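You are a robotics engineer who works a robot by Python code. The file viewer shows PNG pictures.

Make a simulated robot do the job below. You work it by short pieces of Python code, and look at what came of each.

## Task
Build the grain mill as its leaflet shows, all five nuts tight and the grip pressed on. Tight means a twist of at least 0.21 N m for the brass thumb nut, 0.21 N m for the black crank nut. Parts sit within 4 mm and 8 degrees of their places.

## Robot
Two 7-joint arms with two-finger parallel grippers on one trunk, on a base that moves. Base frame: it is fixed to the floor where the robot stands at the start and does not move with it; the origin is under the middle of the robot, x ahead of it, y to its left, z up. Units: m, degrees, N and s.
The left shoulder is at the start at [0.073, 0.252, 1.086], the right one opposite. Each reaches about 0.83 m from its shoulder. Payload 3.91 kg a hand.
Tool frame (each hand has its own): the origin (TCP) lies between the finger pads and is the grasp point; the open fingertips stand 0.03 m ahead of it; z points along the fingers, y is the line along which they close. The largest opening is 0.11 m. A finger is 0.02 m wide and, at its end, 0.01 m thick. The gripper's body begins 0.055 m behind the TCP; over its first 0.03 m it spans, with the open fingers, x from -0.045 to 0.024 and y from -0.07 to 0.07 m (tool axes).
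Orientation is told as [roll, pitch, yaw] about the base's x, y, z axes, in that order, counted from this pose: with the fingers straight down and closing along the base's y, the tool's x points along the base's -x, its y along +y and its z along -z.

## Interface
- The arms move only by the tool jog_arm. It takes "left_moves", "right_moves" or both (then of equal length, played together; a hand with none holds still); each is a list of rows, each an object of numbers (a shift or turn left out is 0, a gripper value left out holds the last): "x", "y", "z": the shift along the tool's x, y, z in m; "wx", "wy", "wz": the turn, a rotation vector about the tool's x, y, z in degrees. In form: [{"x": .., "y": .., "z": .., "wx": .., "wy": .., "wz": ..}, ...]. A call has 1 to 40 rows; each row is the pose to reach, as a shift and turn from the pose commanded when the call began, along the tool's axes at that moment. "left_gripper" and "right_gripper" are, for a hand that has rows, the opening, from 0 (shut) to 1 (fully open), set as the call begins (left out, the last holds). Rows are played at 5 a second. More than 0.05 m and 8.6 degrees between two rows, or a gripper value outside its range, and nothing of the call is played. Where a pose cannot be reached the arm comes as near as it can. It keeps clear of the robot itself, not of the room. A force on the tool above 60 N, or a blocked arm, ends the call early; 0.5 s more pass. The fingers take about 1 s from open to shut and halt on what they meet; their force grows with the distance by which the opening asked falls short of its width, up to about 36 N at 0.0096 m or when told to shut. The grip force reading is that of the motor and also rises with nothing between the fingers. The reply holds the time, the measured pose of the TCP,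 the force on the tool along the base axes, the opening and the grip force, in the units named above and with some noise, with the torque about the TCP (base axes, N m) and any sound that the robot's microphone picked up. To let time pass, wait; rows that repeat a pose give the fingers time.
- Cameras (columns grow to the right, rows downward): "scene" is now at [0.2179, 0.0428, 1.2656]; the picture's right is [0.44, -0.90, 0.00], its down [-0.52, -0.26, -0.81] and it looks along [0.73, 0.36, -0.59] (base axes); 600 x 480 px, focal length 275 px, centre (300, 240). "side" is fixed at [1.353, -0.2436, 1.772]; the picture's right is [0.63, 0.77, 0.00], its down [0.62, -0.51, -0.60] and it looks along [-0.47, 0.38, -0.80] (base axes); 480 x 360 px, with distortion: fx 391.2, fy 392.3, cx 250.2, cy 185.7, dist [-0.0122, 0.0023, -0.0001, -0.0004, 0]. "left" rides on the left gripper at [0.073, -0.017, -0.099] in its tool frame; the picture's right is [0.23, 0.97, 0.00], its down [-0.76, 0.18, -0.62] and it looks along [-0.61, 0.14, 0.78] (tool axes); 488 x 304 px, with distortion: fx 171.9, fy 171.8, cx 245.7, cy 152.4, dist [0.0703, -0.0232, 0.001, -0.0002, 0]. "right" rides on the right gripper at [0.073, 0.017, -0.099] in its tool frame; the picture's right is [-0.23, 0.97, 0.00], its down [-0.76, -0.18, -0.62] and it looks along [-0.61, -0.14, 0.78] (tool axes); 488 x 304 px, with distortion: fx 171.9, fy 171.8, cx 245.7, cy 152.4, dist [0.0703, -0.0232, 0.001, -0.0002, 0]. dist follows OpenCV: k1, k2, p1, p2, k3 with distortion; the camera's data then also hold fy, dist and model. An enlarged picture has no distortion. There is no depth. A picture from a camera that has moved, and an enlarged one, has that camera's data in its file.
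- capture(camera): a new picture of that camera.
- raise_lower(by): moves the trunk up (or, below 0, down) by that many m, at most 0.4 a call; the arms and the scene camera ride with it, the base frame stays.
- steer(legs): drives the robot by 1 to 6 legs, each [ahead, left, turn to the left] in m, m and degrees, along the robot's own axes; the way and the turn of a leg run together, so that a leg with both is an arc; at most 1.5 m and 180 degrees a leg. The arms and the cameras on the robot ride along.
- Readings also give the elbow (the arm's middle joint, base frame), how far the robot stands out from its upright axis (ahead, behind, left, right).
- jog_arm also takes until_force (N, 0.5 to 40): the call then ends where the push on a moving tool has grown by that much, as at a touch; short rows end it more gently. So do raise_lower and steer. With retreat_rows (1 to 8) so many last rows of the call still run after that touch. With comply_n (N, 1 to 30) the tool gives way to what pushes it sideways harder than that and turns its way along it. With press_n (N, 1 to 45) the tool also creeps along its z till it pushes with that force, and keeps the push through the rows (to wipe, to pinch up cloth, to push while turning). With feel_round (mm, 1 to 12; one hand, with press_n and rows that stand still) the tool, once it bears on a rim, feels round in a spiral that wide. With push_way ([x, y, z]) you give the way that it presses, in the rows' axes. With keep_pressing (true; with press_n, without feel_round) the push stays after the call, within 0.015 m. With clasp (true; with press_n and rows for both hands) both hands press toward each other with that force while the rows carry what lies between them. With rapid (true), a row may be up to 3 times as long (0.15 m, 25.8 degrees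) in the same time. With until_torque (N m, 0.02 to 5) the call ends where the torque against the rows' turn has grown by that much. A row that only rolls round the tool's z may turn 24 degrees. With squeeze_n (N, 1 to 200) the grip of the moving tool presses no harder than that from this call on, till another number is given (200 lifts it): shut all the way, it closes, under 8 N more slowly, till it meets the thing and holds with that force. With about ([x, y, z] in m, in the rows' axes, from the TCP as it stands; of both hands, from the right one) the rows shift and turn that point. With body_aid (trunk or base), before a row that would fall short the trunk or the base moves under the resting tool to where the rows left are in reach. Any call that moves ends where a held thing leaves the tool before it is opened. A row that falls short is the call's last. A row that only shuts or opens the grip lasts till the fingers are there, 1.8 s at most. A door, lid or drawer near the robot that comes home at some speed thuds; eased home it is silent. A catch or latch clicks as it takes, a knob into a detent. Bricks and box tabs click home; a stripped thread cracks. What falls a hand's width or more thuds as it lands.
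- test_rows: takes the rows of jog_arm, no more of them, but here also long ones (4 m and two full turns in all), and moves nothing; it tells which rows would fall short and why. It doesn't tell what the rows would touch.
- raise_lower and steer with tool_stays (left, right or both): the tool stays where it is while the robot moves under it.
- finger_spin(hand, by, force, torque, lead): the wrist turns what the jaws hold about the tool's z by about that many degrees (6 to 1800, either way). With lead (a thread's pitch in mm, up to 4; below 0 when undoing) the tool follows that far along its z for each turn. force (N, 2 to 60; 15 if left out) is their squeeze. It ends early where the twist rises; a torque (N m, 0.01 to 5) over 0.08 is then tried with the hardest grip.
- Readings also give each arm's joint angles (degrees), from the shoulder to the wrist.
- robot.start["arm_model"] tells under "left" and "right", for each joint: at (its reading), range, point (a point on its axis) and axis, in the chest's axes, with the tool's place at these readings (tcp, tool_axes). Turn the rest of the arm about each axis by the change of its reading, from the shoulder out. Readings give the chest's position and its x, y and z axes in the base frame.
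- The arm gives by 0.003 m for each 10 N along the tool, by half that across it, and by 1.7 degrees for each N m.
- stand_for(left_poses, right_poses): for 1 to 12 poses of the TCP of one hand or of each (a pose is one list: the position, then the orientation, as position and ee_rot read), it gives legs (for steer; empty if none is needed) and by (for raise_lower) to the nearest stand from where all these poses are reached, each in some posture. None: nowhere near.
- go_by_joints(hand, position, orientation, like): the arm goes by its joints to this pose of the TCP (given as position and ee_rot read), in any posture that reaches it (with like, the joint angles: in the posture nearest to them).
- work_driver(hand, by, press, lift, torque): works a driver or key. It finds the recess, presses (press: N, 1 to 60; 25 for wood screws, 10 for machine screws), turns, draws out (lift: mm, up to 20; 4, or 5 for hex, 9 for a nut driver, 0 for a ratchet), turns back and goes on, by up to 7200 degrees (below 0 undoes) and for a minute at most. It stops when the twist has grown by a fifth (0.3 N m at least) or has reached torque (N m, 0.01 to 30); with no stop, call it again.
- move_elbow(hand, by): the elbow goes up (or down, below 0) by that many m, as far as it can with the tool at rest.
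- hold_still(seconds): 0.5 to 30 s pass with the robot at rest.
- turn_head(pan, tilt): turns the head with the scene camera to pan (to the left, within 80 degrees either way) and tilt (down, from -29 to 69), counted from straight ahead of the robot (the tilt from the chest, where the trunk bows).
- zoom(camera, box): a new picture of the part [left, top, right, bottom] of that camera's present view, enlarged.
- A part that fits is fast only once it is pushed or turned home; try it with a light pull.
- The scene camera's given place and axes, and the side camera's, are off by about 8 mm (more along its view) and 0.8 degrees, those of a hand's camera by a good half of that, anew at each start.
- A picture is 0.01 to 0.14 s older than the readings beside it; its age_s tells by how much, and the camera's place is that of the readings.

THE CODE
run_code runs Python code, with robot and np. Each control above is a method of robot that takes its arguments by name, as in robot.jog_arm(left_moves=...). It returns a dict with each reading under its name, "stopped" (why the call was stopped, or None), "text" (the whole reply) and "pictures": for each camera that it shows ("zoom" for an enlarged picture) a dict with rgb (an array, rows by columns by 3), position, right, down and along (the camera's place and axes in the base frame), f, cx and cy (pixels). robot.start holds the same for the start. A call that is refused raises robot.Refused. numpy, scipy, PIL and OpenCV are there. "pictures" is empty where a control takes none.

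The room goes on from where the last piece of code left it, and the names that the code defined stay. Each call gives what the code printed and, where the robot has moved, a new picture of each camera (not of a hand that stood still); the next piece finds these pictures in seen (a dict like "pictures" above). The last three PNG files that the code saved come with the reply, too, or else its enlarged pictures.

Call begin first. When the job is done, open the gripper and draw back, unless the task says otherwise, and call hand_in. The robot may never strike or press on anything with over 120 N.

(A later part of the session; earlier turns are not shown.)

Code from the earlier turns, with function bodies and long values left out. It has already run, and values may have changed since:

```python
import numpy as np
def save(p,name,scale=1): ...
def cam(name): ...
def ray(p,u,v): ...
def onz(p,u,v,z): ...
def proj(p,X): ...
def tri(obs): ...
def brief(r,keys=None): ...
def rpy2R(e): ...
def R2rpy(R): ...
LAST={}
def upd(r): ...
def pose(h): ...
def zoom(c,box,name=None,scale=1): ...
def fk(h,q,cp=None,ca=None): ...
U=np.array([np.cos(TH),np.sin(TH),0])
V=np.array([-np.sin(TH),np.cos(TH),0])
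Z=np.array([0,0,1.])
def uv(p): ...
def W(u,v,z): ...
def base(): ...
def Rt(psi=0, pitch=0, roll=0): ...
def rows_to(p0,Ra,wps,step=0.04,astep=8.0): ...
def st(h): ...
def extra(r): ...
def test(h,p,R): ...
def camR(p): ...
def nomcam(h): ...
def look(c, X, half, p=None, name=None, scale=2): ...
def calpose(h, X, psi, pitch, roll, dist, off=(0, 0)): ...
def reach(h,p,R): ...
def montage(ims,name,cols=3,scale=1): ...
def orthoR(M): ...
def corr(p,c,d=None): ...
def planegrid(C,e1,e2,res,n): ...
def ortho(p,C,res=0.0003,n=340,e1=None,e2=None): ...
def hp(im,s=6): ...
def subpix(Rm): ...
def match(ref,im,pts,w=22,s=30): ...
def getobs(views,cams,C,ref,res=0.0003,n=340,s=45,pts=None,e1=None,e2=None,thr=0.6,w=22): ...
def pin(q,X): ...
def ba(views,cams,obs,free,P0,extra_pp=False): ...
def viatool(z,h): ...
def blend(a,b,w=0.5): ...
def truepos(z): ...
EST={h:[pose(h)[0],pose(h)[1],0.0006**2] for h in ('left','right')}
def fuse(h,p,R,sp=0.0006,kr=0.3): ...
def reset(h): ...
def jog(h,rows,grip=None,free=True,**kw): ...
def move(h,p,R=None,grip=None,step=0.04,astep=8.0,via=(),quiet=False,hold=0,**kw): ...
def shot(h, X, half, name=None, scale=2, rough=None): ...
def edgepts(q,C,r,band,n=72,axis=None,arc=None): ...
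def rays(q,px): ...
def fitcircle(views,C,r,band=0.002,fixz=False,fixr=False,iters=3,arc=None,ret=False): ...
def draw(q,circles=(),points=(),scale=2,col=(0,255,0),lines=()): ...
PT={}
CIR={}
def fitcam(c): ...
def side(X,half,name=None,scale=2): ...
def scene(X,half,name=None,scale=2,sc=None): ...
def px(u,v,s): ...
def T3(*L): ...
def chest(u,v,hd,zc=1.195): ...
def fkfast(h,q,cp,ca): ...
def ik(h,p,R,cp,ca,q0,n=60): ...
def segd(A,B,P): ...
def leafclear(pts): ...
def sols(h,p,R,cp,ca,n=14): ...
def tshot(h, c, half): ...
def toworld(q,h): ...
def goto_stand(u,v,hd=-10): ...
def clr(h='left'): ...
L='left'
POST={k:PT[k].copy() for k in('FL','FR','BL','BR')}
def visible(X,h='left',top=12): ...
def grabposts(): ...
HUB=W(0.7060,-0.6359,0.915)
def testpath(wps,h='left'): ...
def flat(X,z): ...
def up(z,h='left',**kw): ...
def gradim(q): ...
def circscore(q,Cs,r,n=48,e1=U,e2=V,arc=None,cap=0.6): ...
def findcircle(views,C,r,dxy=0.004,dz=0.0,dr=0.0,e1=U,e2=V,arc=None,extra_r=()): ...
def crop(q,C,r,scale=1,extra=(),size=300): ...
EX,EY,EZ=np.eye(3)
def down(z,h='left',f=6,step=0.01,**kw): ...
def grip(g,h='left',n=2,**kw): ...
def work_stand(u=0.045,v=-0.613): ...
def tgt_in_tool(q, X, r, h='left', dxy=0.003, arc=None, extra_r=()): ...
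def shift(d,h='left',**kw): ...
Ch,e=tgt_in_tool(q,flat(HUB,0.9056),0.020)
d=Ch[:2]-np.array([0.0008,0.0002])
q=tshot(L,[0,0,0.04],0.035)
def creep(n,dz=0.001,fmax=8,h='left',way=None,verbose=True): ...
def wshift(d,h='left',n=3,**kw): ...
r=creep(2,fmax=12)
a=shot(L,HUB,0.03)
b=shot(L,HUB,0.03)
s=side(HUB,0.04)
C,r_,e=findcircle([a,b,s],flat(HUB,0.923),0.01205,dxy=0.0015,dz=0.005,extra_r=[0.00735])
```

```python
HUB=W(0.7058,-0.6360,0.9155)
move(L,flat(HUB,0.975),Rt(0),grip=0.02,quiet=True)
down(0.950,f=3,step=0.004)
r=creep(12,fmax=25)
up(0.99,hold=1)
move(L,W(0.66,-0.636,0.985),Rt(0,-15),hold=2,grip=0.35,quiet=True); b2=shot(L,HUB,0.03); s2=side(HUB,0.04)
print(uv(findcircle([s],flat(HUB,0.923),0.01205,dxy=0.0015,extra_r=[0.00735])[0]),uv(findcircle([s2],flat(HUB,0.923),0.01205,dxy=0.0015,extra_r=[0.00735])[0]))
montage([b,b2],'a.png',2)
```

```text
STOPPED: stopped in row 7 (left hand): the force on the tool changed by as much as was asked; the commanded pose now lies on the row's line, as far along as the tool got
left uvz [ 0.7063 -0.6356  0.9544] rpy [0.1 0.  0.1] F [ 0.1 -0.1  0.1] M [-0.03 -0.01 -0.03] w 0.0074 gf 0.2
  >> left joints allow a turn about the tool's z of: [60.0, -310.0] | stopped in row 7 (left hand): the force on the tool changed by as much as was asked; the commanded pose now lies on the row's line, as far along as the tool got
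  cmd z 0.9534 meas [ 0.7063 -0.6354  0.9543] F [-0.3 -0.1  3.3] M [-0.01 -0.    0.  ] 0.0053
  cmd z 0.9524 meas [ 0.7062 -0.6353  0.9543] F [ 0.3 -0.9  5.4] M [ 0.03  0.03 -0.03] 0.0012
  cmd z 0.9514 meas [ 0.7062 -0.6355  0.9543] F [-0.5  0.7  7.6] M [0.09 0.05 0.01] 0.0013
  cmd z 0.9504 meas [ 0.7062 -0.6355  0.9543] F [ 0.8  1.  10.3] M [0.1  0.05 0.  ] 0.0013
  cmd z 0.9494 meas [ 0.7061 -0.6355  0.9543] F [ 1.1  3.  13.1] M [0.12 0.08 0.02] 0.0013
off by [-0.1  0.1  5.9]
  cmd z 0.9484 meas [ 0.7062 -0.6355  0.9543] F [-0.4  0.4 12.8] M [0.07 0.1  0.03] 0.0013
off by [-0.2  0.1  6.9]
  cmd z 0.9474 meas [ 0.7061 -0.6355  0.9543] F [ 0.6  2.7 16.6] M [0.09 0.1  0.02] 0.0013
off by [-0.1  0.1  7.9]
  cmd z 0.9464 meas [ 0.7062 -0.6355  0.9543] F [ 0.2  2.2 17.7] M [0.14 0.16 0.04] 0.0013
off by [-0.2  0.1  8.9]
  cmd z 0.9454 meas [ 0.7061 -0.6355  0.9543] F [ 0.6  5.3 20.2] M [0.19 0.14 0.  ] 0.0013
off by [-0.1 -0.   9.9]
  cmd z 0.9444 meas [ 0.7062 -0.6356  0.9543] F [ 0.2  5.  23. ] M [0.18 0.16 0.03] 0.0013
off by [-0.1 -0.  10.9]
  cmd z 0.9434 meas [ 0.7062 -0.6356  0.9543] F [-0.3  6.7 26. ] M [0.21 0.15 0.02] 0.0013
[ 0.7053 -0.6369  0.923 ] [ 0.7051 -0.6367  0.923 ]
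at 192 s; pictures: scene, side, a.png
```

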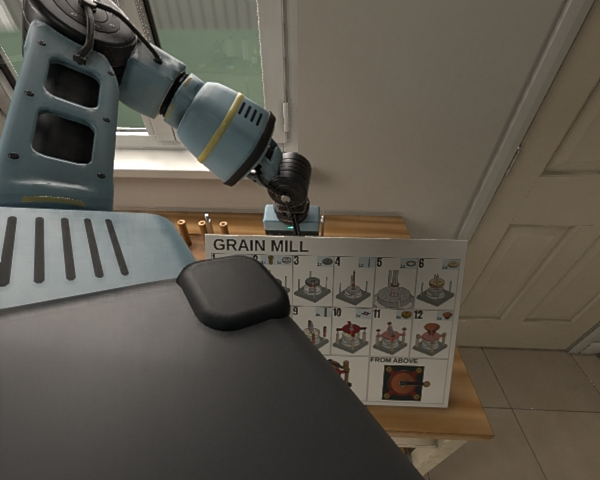

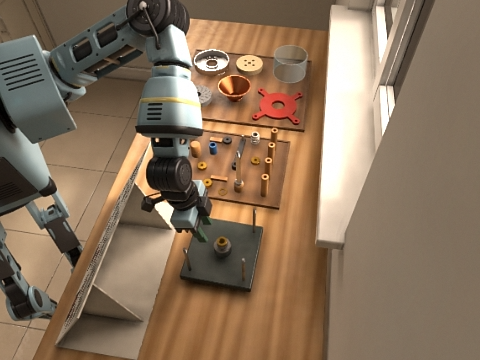

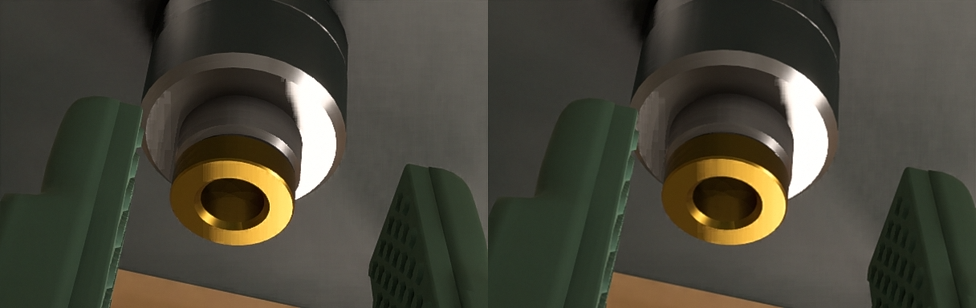

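```python
BUSH_TOP=0.924
def fetch_stand(u,v):
    up(1.12); move(L,W(0.70,-0.6,1.2),Rt(0),quiet=True) if abs(uv(EST[L][0])[1]+0.62)<0.15 else up(1.2)
    return goto_stand(u,v)
move(L,flat(HUB,1.05),Rt(0),quiet=True)
fetch_stand(-0.10,0.12)
PAN=W(0.50,0.134,0.885)
vs=[]
for p,R in [(flat(PAN,1.05),Rt(0)),(flat(PAN,0.99)-U*0.07,Rt(0,-15)),(flat(PAN,1.0),Rt(90))]:
    move(L,p,R,hold=2,grip=0.55); clr(); vs.append(shot(L,PAN,0.07))
Co,ro,e=findcircle(vs,PAN,0.064,dxy=0.004,dz=0.006,dr=0.002); print('rim',uv(Co),ro*2000,e)
Ci,ri,e=findcircle(vs,flat(Co,0.872),0.0225,dxy=0.001,dz=0.007,dr=0.001); print('boss in',uv(Ci),ri*2000,e)
Cj,rj,e=findcircle(vs,flat(Co,0.872),0.0255,dxy=0.001,dz=0.007,dr=0.001); print('boss out',uv(Cj),rj*2000,e)
montage([draw(q,[(Co,ro),(Ci,ri),(Cj,rj,(255,0,0))],scale=1) for q in vs],'a.png',3)
```

```text
steer None (array([-0.0997,  0.1147]), -9.4)
left uvz [0.4984 0.1346 1.05  ] rpy [-0.  -0.1 -0.1] F [ 0.2 -0.6 -1. ] M [-0.01 -0.04  0.02] w 0.0604 gf 0.2
  >> left joints allow a turn about the tool's z of: [60.0, -300.0]
  q [  16.  115.   -9.  116.  -72.   69. -108.] elbow [0.382 0.403 1.339] upper 0.84 fore 0.65 chest z 1.2102
left uvz [0.4319 0.1317 0.9905] rpy [ -0.3 -15.   -0. ] F [-0.2  0.5  0.3] M [-0.03 -0.   -0.02] w 0.0604 gf 0.0
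  >> left joints allow a turn about the tool's z of: [110.0, -250.0]
  q [  12.  117.  -14.  139. -104.   59.  -73.] elbow [0.386 0.39  1.346] upper 0.84 fore 0.654 chest z 1.2102
left uvz [0.5011 0.1344 1.0005] rpy [-0.1  0.1 90.1] F [-0.  -1.1  0.8] M [-0.01 -0.01 -0.03] w 0.0604 gf 0.1
  >> left joints allow a turn about the tool's z of: [150.0, -210.0]
  q [ 10. 111.  -9. 116. -78.  65. -16.] elbow [0.396 0.398 1.315] upper 0.839 fore 0.644 chest z 1.2106
rim [0.5045 0.1341 0.8839] 131.70000000000002 0.9
boss in [0.5047 0.1339 0.8695] 45.0 1.0
boss out [0.5037 0.1337 0.8672] 48.39999999999999 0.83
at 206 s; pictures: scene, right, left, side, a.png
```

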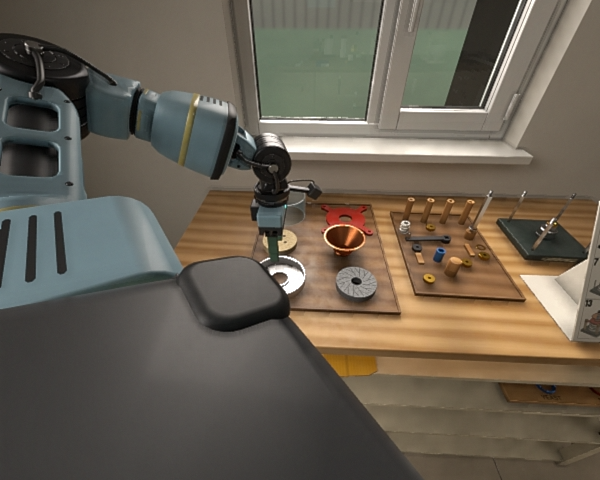

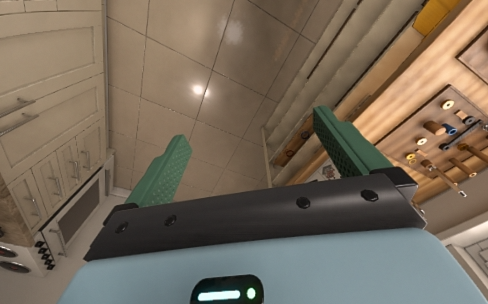

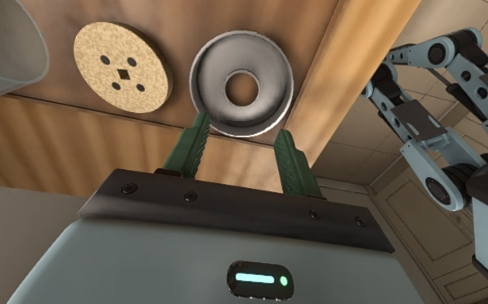

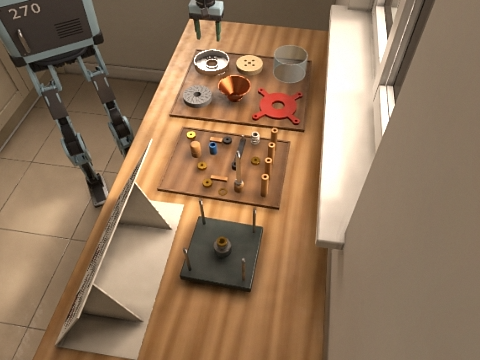

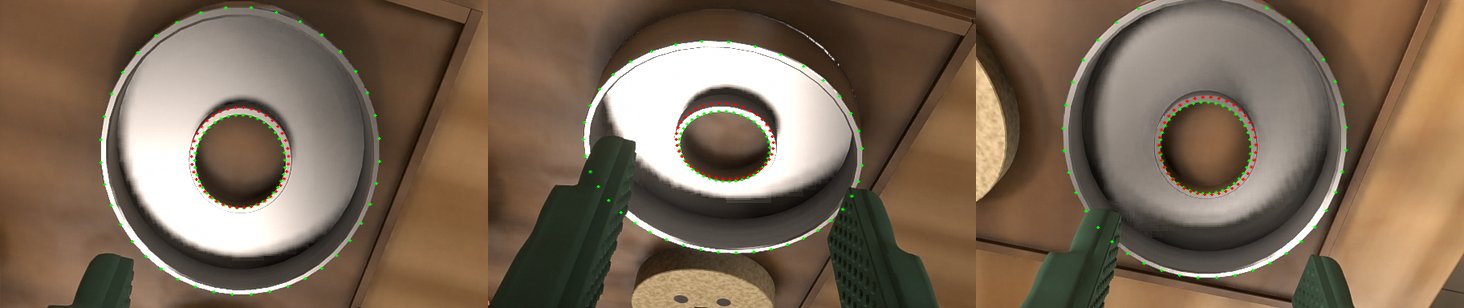

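```python
PAN=flat((Co+Ci)/2,0.8695)
move(L,flat(PAN,0.94),Rt(0),grip=0.58,quiet=True)
down(0.888,f=3,step=0.005)
q=tshot(L,[0,0,0.025],0.04); Ch,e=tgt_in_tool(q,PAN,0.0225); print(Ch*1000,e)
save(q,'a.png')
```

```text
STOPPED: stopped in row 11 (left hand): the force on the tool changed by as much as was asked; the commanded pose now lies on the row's line, as far along as the tool got
left uvz [0.5046 0.1341 0.8901] rpy [ 0.2  0.1 -0.1] F [ 0.9  0.5 -0.5] M [-0.03 -0.06  0.03] w 0.064 gf 0.0
  >> left joints allow a turn about the tool's z of: [70.0, -320.0] | stopped in row 11 (left hand): the force on the tool changed by as much as was asked; the commanded pose now lies on the row's line, as far along as the tool got
[-0.2802 -0.0377 20.5995] 0.96
at 211 s; pictures: scene, left, side, a.png
```

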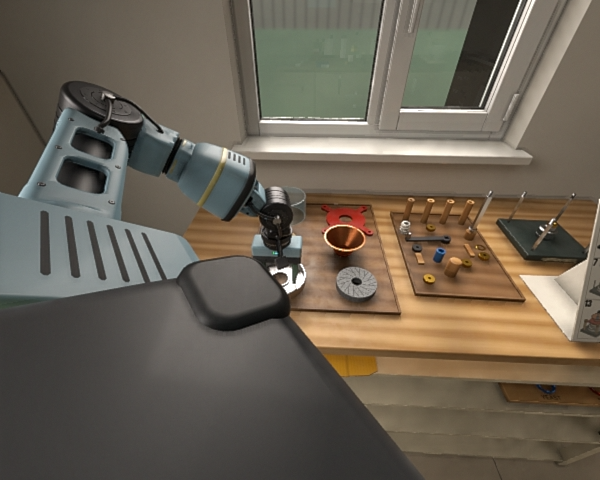

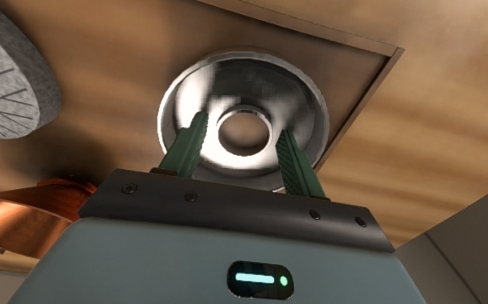

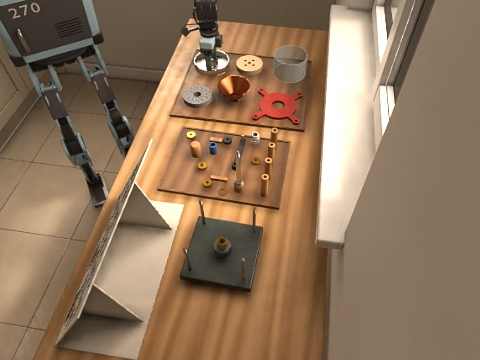

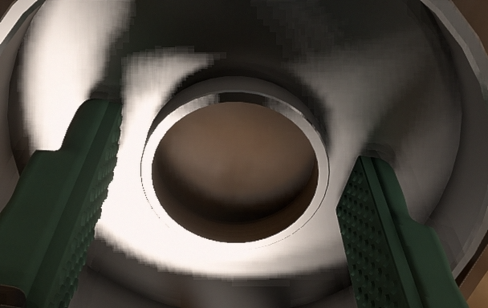

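```python
wshift(Z*0.0008,n=2)
grip(0,squeeze_n=200,n=3)
up(0.95,step=0.015,hold=1); r=upd(robot.hold_still(seconds=1)); st(L)
q=tshot(L,[0,0,0.025],0.075)
Ct,r_,e=findcircle([q],[0,0,0.0214],0.0225,dxy=0.003,e1=EX,e2=EY); print(Ct*1000,e)
Cr,r_,e=findcircle([q],[0,0,0.007],0.0659,dxy=0.003,e1=EX,e2=EY); print(Cr*1000,e)
save(scene(EST[L][0]-Z*0.02,0.08),'a.png')
```

```text
left uvz [0.5047 0.1351 0.8912] rpy [ 0.2  0.1 -0.1] F [-0.4  0.3 -0.7] M [ 0.09 -0.05  0.04] w 0.0505 gf 35.3
  >> left joints allow a turn about the tool's z of: [70.0, -320.0]
left uvz [0.5039 0.134  0.9494] rpy [ 0.2  0.1 -0.1] F [ 0.1 -0.1 -1.2] M [ 0.    0.   -0.01] w 0.0505 gf 35.7
[ 0.  -0.6 21.4] 0.95
[-0.4 -0.1  7. ] 0.55
at 215 s; pictures: scene, left, side, a.png
```

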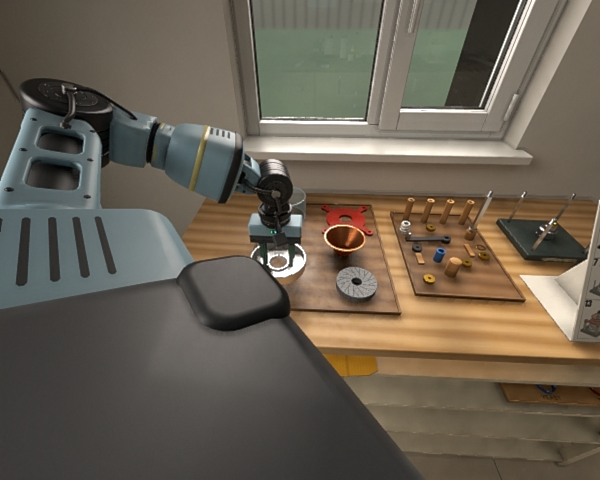

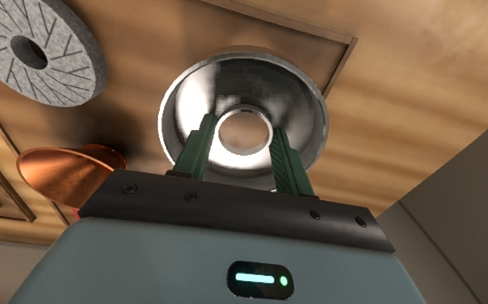

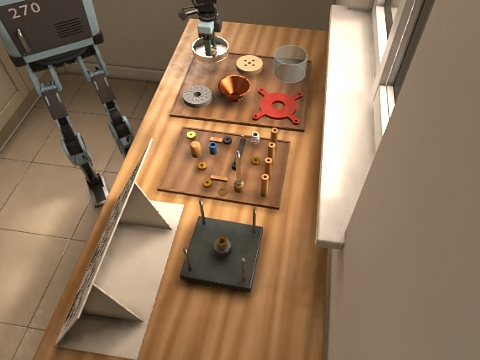

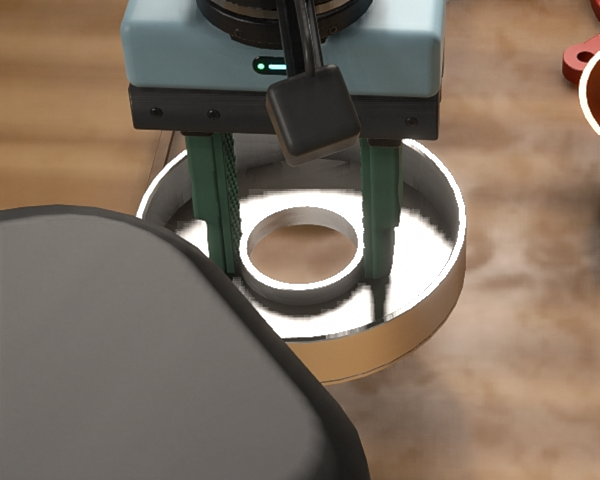

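```python
def carry(R=None,z=1.2):
    up(z,step=0.03); (bu,bv),_=base(); move(L,W(bu+0.66,bv-0.01,z),R,quiet=True,step=0.03); work_stand()
    move(L,flat(HUB,z-0.03),R,quiet=True,step=0.03)
carry(Rt(0))
move(L,flat(HUB,0.924+0.034+0.004),Rt(0),hold=2,step=0.025); clr()
q=tshot(L,[0,0,0.03],0.04)
Ct,r_,e=findcircle([q],[0,0,0.0214],0.0225,dxy=0.003,e1=EX,e2=EY); print(Ct*1000,e)
Ch,e=tgt_in_tool(q,flat(HUB,BUSH_TOP),0.01205,extra_r=[0.00735]); print(Ch*1000,e)
save(q,'a.png'); save(side(HUB+Z*0.02,0.08),'b.png')
```

```text
steer None (array([ 0.0504, -0.6095]), -8.9)
left uvz [ 0.7052 -0.6346  0.9614] rpy [ 0.1 -0.1 -0.3] F [ 0.2 -0.5 -2.5] M [-0.01 -0.02 -0.01] w 0.0505 gf 35.8
  >> left joints allow a turn about the tool's z of: [60.0, -310.0]
  q [ -22.  119.   12.   98.  -70.   57. -113.] elbow [ 0.576 -0.406  1.313] upper 0.183 fore 0.168 chest z 1.2124
[-0.1  0.1 21.4] 0.79
[ 0.7355 -0.0641 37.6006] 1.0
at 227 s; pictures: scene, right, left, side, a.png, b.png
```

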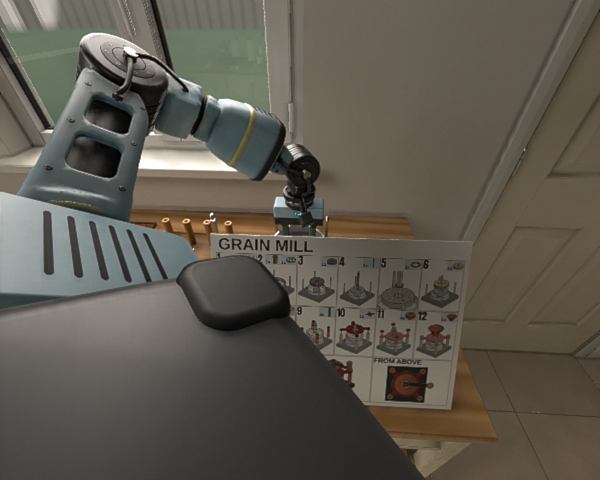

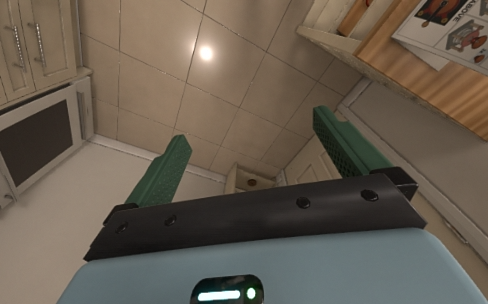

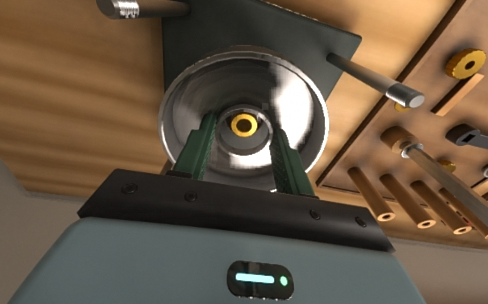

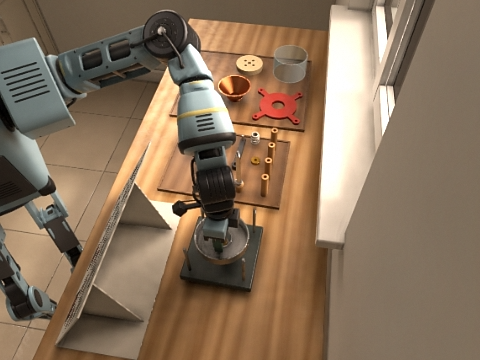

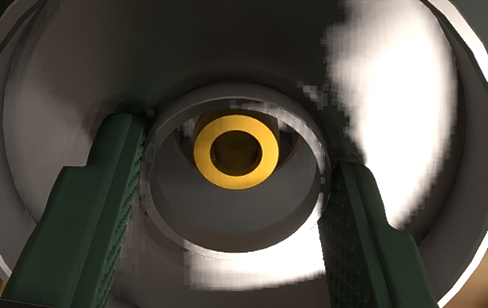

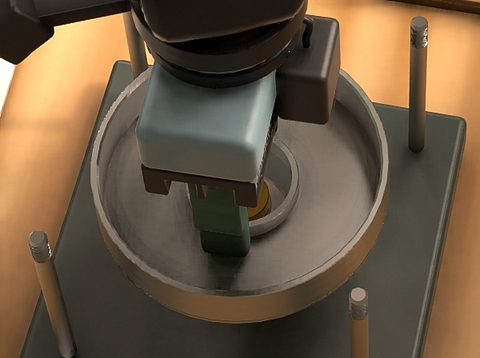

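```python
shift([0.0005,-0.0001,0])
down(0.907,f=5,step=0.005); clr()
r=creep(4,fmax=8)
save(side(HUB,0.09),'b.png')
```

```text
STOPPED: stopped in row 11 (left hand): the force on the tool changed by as much as was asked; the commanded pose now lies on the row's line, as far along as the tool got
left uvz [ 0.7042 -0.6368  0.9105] rpy [-0.  -0.1 -0.1] F [ 0.9  1.2 -1.8] M [0.05 0.02 0.01] w 0.0505 gf 35.6
  >> left joints allow a turn about the tool's z of: [60.0, -310.0] | stopped in row 11 (left hand): the force on the tool changed by as much as was asked; the commanded pose now lies on the row's line, as far along as the tool got
  q [ -32.  120.   14.   96.  -71.   49. -113.] elbow [ 0.587 -0.426  1.293] upper 0.166 fore 0.15 chest z 1.2123
  cmd z 0.9095 meas [ 0.7038 -0.6366  0.9101] F [ 1.8 -0.7  1.6] M [ 0.26 -0.01 -0.03] 0.0505
  cmd z 0.9085 meas [ 0.7038 -0.6366  0.9101] F [0.4 2.9 3. ] M [-0.25  0.   -0.07] 0.0505
  cmd z 0.9075 meas [ 0.7038 -0.6366  0.91  ] F [0.7 1.9 5.1] M [-0.05 -0.05  0.04] 0.0505
  cmd z 0.9065 meas [ 0.7038 -0.6366  0.91  ] F [0.3 2.9 7.3] M [ 0.1   0.04 -0.03] 0.0505
at 234 s; pictures: scene, left, side, b.png
```

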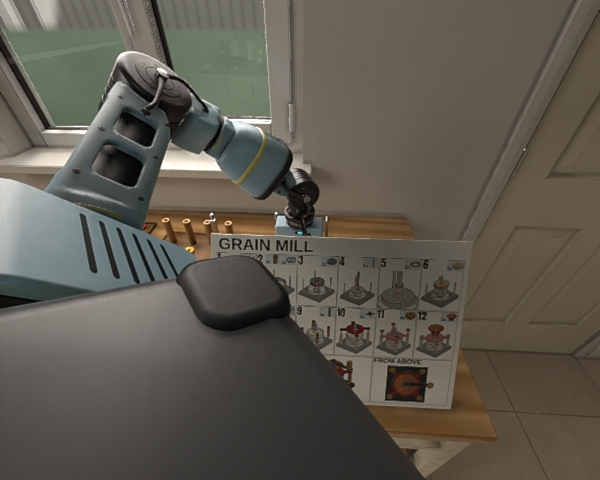

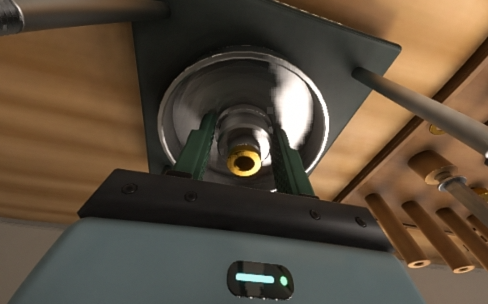

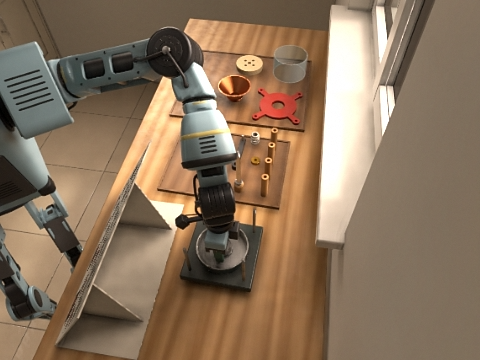

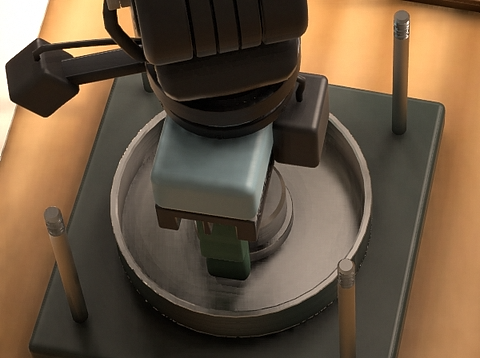

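```python
wshift(Z*0.003,free=False); grip(0.58)
up(1.04,hold=2,step=0.03)
q=shot(L,flat(HUB,0.9),0.075)
C,r_,e=findcircle([q],flat(HUB,0.903),0.0659,dxy=0.002); print('pan rim',uv(C),e)
C,r_,e=findcircle([q],flat(HUB,BUSH_TOP),0.01205,dxy=0.002,extra_r=[0.00735]); print('bush',uv(C),e)
save(q,'a.png')
fetch_stand(-0.10,-0.07)
ST=CIR['stone'][0]
move(L,flat(ST,0.97),Rt(0),grip=1.0,hold=2); clr()
q=shot(L,ST,0.06); C,r_,e=findcircle([q],ST,0.0134,dxy=0.004,extra_r=[0.0498]); print('stone',uv(C),e); save(q,'b.png')
```

```text
left uvz [ 0.7057 -0.6374  0.9093] rpy [ 0.1 -0.2  0.3] F [ 0.2 -0.1  0. ] M [-0.02  0.03  0.02] w 0.0636 gf 0.2
  >> left joints allow a turn about the tool's z of: [60.0, -310.0]
pan rim [ 0.7054 -0.6368  0.903 ] 0.98
bush [ 0.7057 -0.6364  0.924 ] 0.96
steer None (array([-0.0991, -0.0764]), -8.8)
left uvz [ 0.4967 -0.0614  0.9704] rpy [ 0.   0.2 -0.2] F [-0.2 -0.2  0. ] M [-0.03  0.04 -0.01] w 0.1101 gf 0.0
  >> left joints allow a turn about the tool's z of: [70.0, -300.0]
  q [   0.  106.   -1.  115.  -84.   66. -103.] elbow [0.406 0.207 1.283] upper 0.678 fore 0.445 chest z 1.212
stone [ 0.4963 -0.0595  0.8786] 0.98
at 245 s; pictures: scene, right, left, side, a.png, b.png
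```

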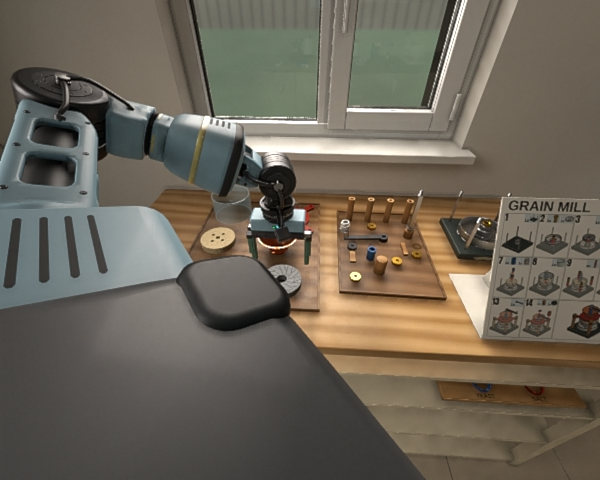

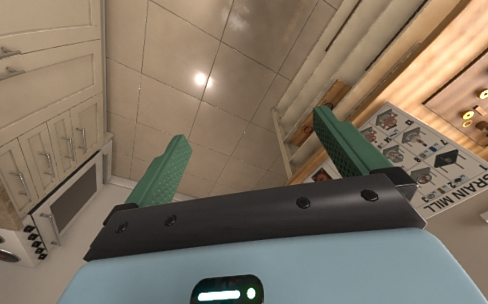

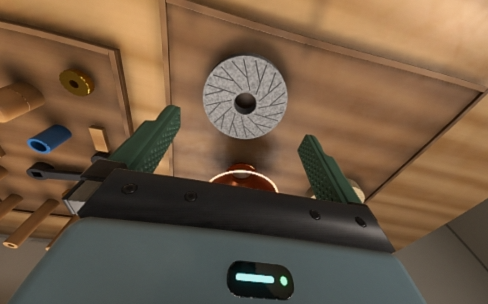

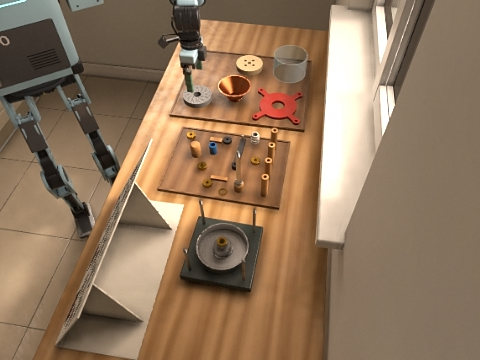

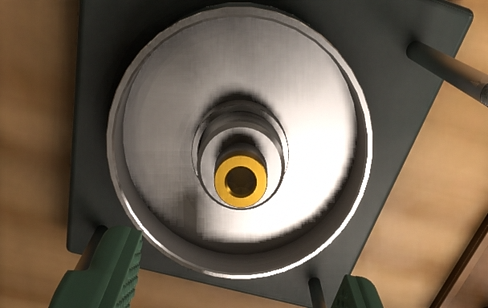

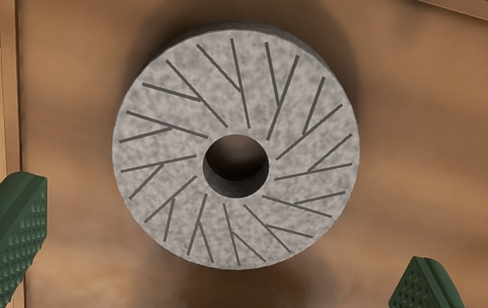

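```python
ST=C.copy()
move(L,flat(ST,0.8925),step=0.01,until_force=5)
q=tshot(L,[0,0,0.015],0.06); Ch,e=tgt_in_tool(q,ST,0.0134,extra_r=[0.0498]); print(Ch*1000,e)
if e>0.5 and abs(Ch[0])<0.0015 and not LAST['stopped']:
    grip(0,n=3); up(0.96,step=0.015,hold=1); r=upd(robot.hold_still(seconds=1)); st(L)
    q=tshot(L,[0,0,0.015],0.06); Ct,r_,e=findcircle([q],[0,0,0.014],0.0134,dxy=0.003,dz=0.002,e1=EX,e2=EY,extra_r=[0.0498]); print(Ct*1000,e)
save(q,'a.png')
```

```text
left uvz [ 0.4963 -0.0601  0.8917] rpy [ 0.1  0.2 -0.2] F [-0.6 -0.8  0.2] M [-0.01  0.01  0.  ] w 0.1101 gf 0.1
  >> left joints allow a turn about the tool's z of: [70.0, -270.0]
[-0.4543  0.434  13.4953] 0.93
left uvz [ 0.4962 -0.0598  0.8918] rpy [ 0.1  0.2 -0.2] F [-0.1 -0.2  0.8] M [-0.01 -0.    0.  ] w 0.0995 gf 36.3
  >> left joints allow a turn about the tool's z of: [70.0, -270.0]
left uvz [ 0.496 -0.059  0.959] rpy [ 0.1  0.2 -0.2] F [-0.4 -0.7 -4. ] M [-0.01 -0.01 -0.02] w 0.0995 gf 35.8
[-0.4  0.1 13.2] 0.85
at 252 s; pictures: scene, left, side, a.png
```

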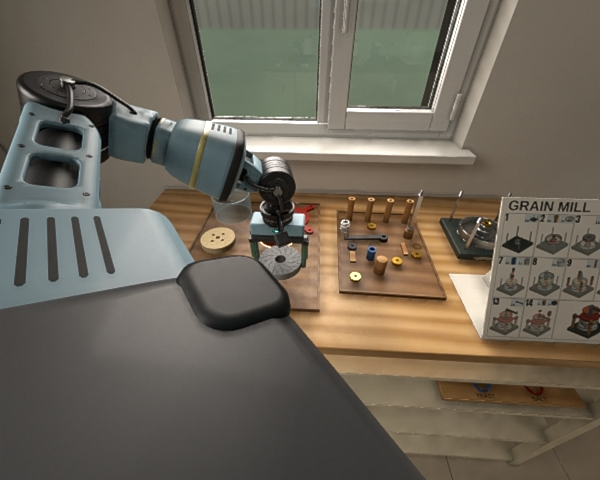

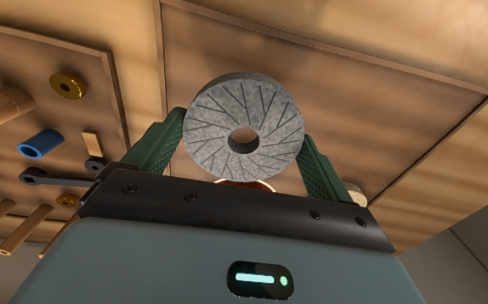

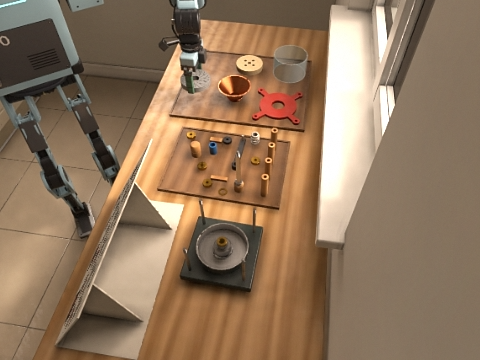

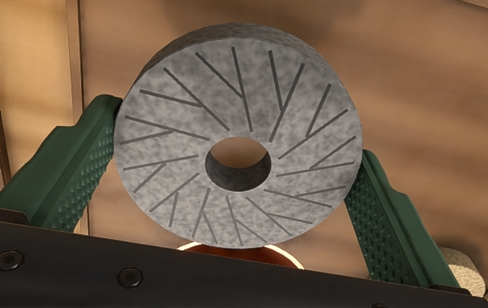

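```python
def ref_posts(keys=('FL','FR','BL','BR'),show=None,apply=True,h='left'):
    # error of the pose estimate from the post tops: seen minus expected (world)
    D_=[];ims=[]
    for k in keys:
        if not visible(POST[k],top=14): continue
        p,R=EST[h][:2]; c=R.T@(POST[k]-p); q=tshot(h,c,0.012); C,e=tgt_in_tool(q,POST[k],0.00305,dxy=0.003)
        d=R@(C-c); print('  ',k,np.round(uv(d)[:2]*1000,2),e); ims.append(crop(toworld(q,h),POST[k]+d,0.00305,size=160))
        if e>0.6: D_.append(d)
    if show and ims: montage(ims,show,4)
    if D_:
        d=np.mean(D_,0); d[2]=0
        if apply: EST[h][0]=EST[h][0]-d; EST[h][2]=0.0003**2
        return d
carry(Rt(0))
move(L,flat(HUB,1.06),Rt(0),hold=2,step=0.025); clr()
d=ref_posts(show='a.png',apply=False)
move(L,flat(HUB,0.924+0.035+0.008),Rt(0),hold=2,step=0.025); clr()
d=ref_posts(show='b.png',apply=False)
q=tshot(L,[0,0,0.015],0.06); Ct,r_,e=findcircle([q],[0,0,0.0132],0.0134,dxy=0.003,e1=EX,e2=EY,extra_r=[0.0498]); print(Ct*1000,e)
s=side(HUB+Z*0.02,0.08); montage([q,s],'c.png',2)
```

```text
steer None (array([ 0.0495, -0.61  ]), -8.7)
left uvz [ 0.7052 -0.6378  1.0598] rpy [ 0.3  0.  -0.1] F [ 0.2 -0.4 -3.5] M [-0.    0.01 -0.01] w 0.0995 gf 36.1
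  >> left joints allow a turn about the tool's z of: [60.0, -310.0]
  q [  -9.  120.   12.   98.  -65.   70. -115.] elbow [ 0.557 -0.385  1.346] upper 0.207 fore 0.215 chest z 1.2124
   FL [0.1 0.2] 0.99
   BL [ 1.  -3.5] 0.13
   BR [1.4 0.6] 0.4
left uvz [ 0.7076 -0.6357  0.9662] rpy [-0.2  0.  -0.2] F [ 0.3  1.2 -3.6] M [-0.03 -0.02 -0.02] w 0.0995 gf 35.4
  >> left joints allow a turn about the tool's z of: [60.0, -310.0]
  q [ -22.  119.   13.   98.  -69.   57. -113.] elbow [ 0.576 -0.404  1.314] upper 0.184 fore 0.17 chest z 1.2124
   FL [0.1 1.6] 0.98
[-0.  -0.  13.2] 0.78
at 263 s; pictures: scene, right, left, side, a.png, b.png, c.png
```

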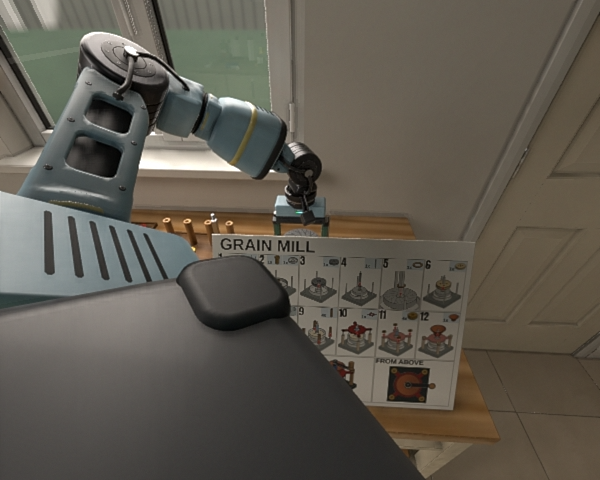

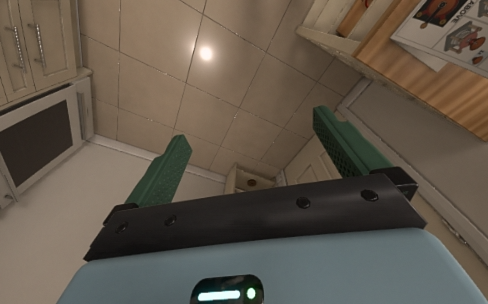

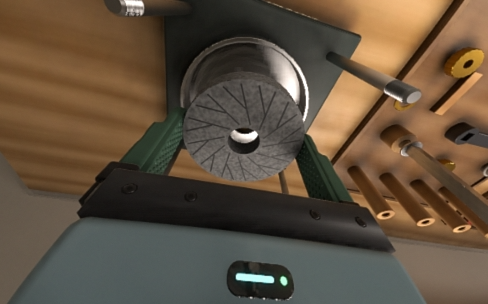

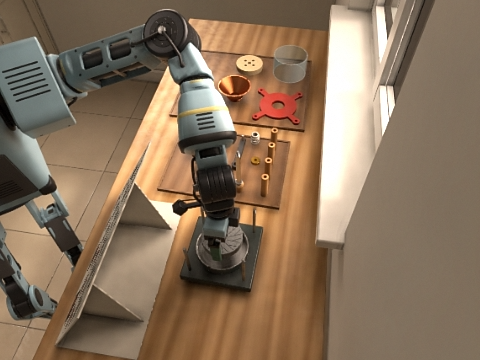

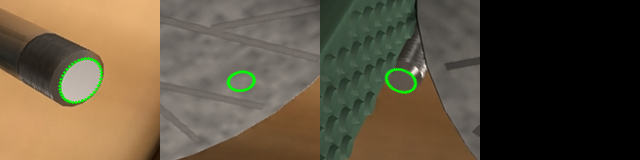

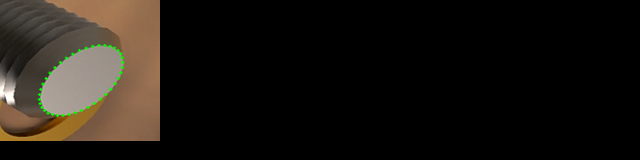

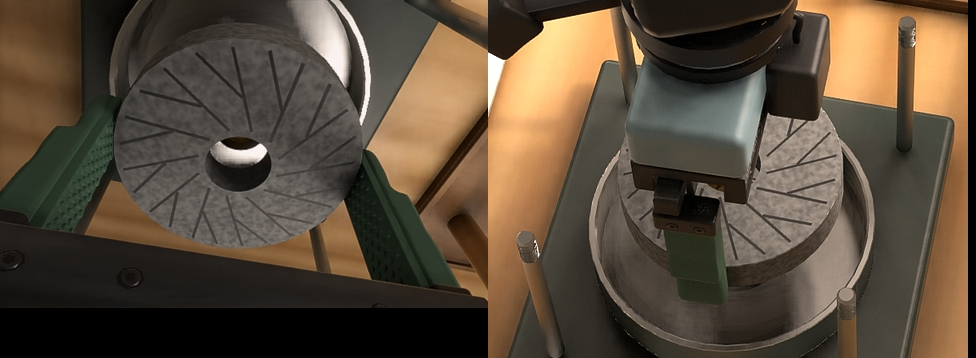

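```python
Ch,e=tgt_in_tool(q,W(0.7054,-0.6368,0.903),0.0659,arc=(90,270)); print(Ch*1000,e)
r=down(0.9056+0.035-0.003,f=5,step=0.004); clr()
```

```text
[ 1.6122  0.3751 63.5537] 0.53
STOPPED: stopped in row 7 (left hand): the force on the tool changed by as much as was asked; the commanded pose now lies on the row's line, as far along as the tool got
left uvz [ 0.7048 -0.6358  0.9462] rpy [-0.   0.2 -0. ] F [-0.5  1.4 -2.6] M [0.08 0.09 0.04] w 0.0995 gf 36.1
  >> left joints allow a turn about the tool's z of: [60.0, -310.0] | stopped in row 7 (left hand): the force on the tool changed by as much as was asked; the commanded pose now lies on the row's line, as far along as the tool got
  q [ -26.  120.   13.   98.  -70.   54. -113.] elbow [ 0.58  -0.411  1.307] upper 0.179 fore 0.162 chest z 1.2124
at 265 s; pictures: scene, left, side
```

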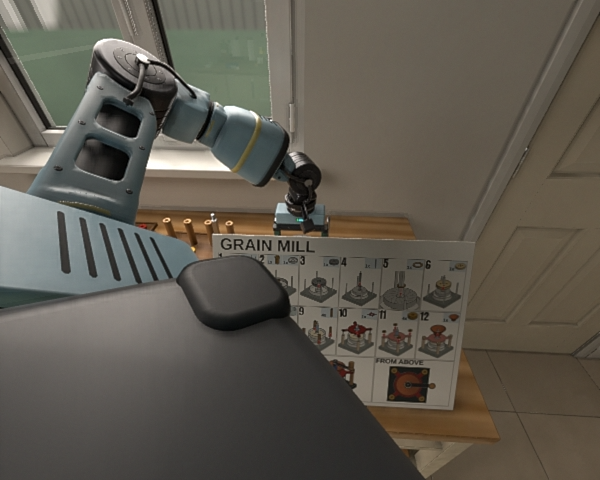

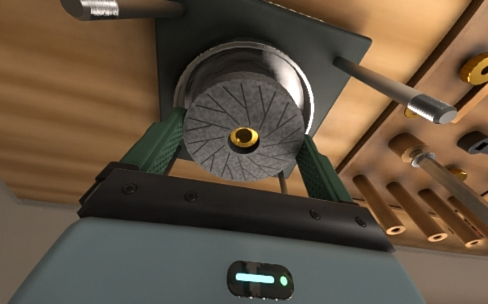

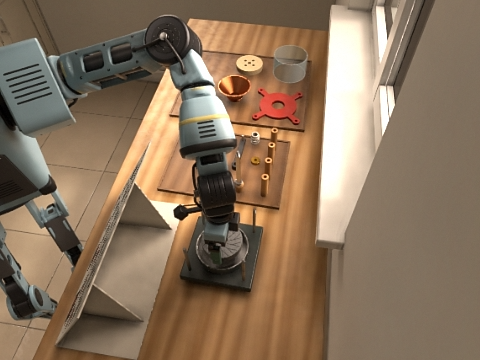

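```python
def seat(n,dz=0.001,fmax=8,h='left',F0=(0,0,0),gain=0.00012,verbose=True,way=None):
    # step down, giving way to side loads
    F0=np.array(F0,float); F=uv(LAST[h+'_contact_force'])-F0
    for i in range(n):
        lat=np.clip(F[:2]*gain*(np.abs(F[:2])>0.8),-0.0005,0.0005)
        r=wshift(W(lat[0],lat[1],-dz),h,free=False)
        F=uv(r[h+'_contact_force'])-F0
        if verbose: print('  cmd',uv(EST[h][0]),'meas',uv(r[h+'_position']),'F',np.round(F,1),'M',np.round(uv(r[h+'_moment']),2),r[h+'_gripper_width'])
        extra2(r)
        if np.linalg.norm(F)>fmax or r['stopped']: break
    return r
def extra2(r):
    Ls=[l for l in r['text'].split('\n') if not any(l.startswith(k) for k in ['t:','left','right','trunk t','robot x','stands out','chest ','head pan','stops so'])]
    if Ls: print('  >>',' | '.join(Ls))
r=seat(12,fmax=14,F0=(0,0,-4))
```

```text
cmd [ 0.7048 -0.6356  0.9452] meas [ 0.7049 -0.6359  0.9462] F [-2.6  2.6  3.8] M [0.12 0.09 0.  ] 0.0995
  cmd [ 0.7045 -0.6353  0.9442] meas [ 0.7053 -0.6356  0.9436] F [-3.3  1.9  1.1] M [0.03 0.08 0.01] 0.0995
  cmd [ 0.7041 -0.6351  0.9432] meas [ 0.7047 -0.636   0.9441] F [-0.5  0.2  0.9] M [0.02 0.04 0.01] 0.0995
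  cmd [ 0.7041 -0.6351  0.9422] meas [ 0.7069 -0.6347  0.9416] F [0.  0.5 0.8] M [-0.    0.06  0.01] 0.0995
  cmd [ 0.7041 -0.6351  0.9412] meas [ 0.7063 -0.6347  0.9412] F [0.6 1.1 1.2] M [-0.01 -0.01  0.01] 0.0995
  cmd [ 0.7041 -0.635   0.9402] meas [ 0.7053 -0.6351  0.9403] F [ 0.3 -0.1  1. ] M [ 0.   -0.01 -0.01] 0.0995
  cmd [ 0.7041 -0.635   0.9392] meas [ 0.7053 -0.6351  0.9405] F [ 0.4  0.2 -0.1] M [0.01 0.   0.05] 0.0995
  cmd [ 0.7041 -0.635   0.9382] meas [ 0.7053 -0.6352  0.94  ] F [-1.  -0.4  4.5] M [0.05 0.06 0.01] 0.0995
  cmd [ 0.704  -0.635   0.9372] meas [ 0.7053 -0.6352  0.94  ] F [-0.8  0.5  6.6] M [0.06 0.08 0.02] 0.0995
  cmd [ 0.7039 -0.635   0.9362] meas [ 0.7053 -0.6352  0.94  ] F [-0.1  0.2  8. ] M [0.07 0.07 0.03] 0.0995
off by [ 1.4 -0.2  4.8]
  cmd [ 0.7039 -0.635   0.9352] meas [ 0.7053 -0.6351  0.94  ] F [ 3.2 -0.  10. ] M [0.04 0.11 0.02] 0.0995
off by [ 1.1 -0.4  5.8]
  cmd [ 0.7042 -0.635   0.9342] meas [ 0.7053 -0.6354  0.94  ] F [ 0.3  1.6 13.3] M [0.21 0.11 0.02] 0.0995
at 274 s; pictures: scene, left, side
```

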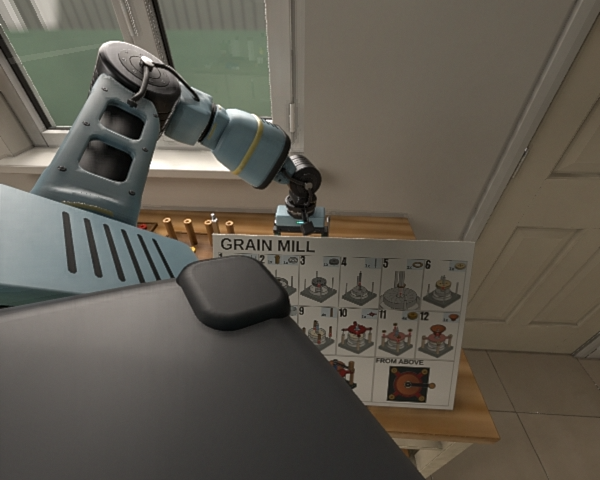

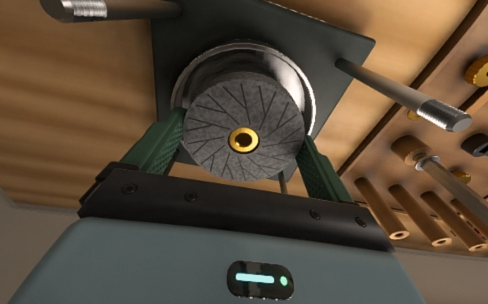

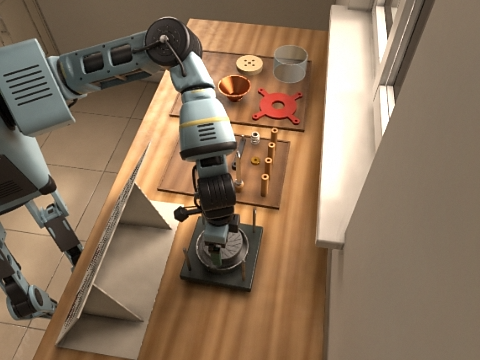

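```python
wshift(Z*0.0055,free=False); grip(1.0)
up(1.03,hold=2,step=0.03)
q=shot(L,flat(HUB,0.925),0.06)
C,r_,e=findcircle([q,side(HUB,0.06)],flat(HUB,0.9268),0.0134,dxy=0.002,dz=0.002,extra_r=[0.0498]); print('stone',uv(C),e)
C,r_,e=findcircle([q],flat(HUB,BUSH_TOP),0.00735,dxy=0.002); print('bush',uv(C),e); BUSH=C.copy()
SP=PT['spindle'].copy()
up(1.10)
vs=[];vl=[]
for p,R in [(flat(SP,1.085),Rt(0)),(flat(SP,1.085),Rt(70)),(flat(SP,1.06)-U*0.08,Rt(20,-25))]:
    if not reach(L,p,R): print('no',test(L,p,R)); continue
    move(L,p,R,hold=2,grip=0.4); clr(); vs.append(shot(L,SP-Z*0.01,0.02)); vl.append(shot(L,flat(SP,0.89),0.035))
montage(vs+vl,'a.png',3)
```

```text
left uvz [ 0.7055 -0.6352  0.9403] rpy [-0.3  0.  -0.3] F [-0.4 -0.4 -0.8] M [ 0.02 -0.03  0.03] w 0.1099 gf 0.0
  >> left joints allow a turn about the tool's z of: [60.0, -310.0]
stone [ 0.7065 -0.6364  0.9256] 0.86
bush [ 0.706  -0.6368  0.924 ] 0.93
left uvz [ 0.7099 -0.4274  1.0856] rpy [ 0.1 -0.1  0.2] F [ 1.1 -0.2  0.7] M [ 0.01 -0.01  0.02] w 0.0439 gf 0.1
  >> left joints allow a turn about the tool's z of: [30.0, -340.0]
  q [  50.  120.  -45.  102.  -67.   75. -138.] elbow [ 0.467 -0.25   1.343] upper 0.251 fore 0.251 chest z 1.2124
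left uvz [ 0.7099 -0.4254  1.0852] rpy [-0.2 -0.  70.3] F [-0.4  0.5  0.4] M [-0.03 -0.04  0.  ] w 0.0439 gf 0.0
  >> left joints allow a turn about the tool's z of: [100.0, -270.0]
  q [ 40. 125. -44. 102. -60.  68. -72.] elbow [ 0.463 -0.271  1.378] upper 0.255 fore 0.254 chest z 1.2124
left uvz [ 0.6295 -0.4281  1.0604] rpy [  0.1 -25.   20.2] F [ 0.2 -0.3  0.2] M [ 0.02 -0.01 -0.02] w 0.0439 gf 0.0
  >> left joints allow a turn about the tool's z of: [90.0, -260.0]
  q [  48.  136.  -54.  138. -101.   52.  -81.] elbow [ 0.403 -0.254  1.41 ] upper 0.264 fore 0.133 chest z 1.2119
at 284 s; pictures: scene, left, side, a.png
```

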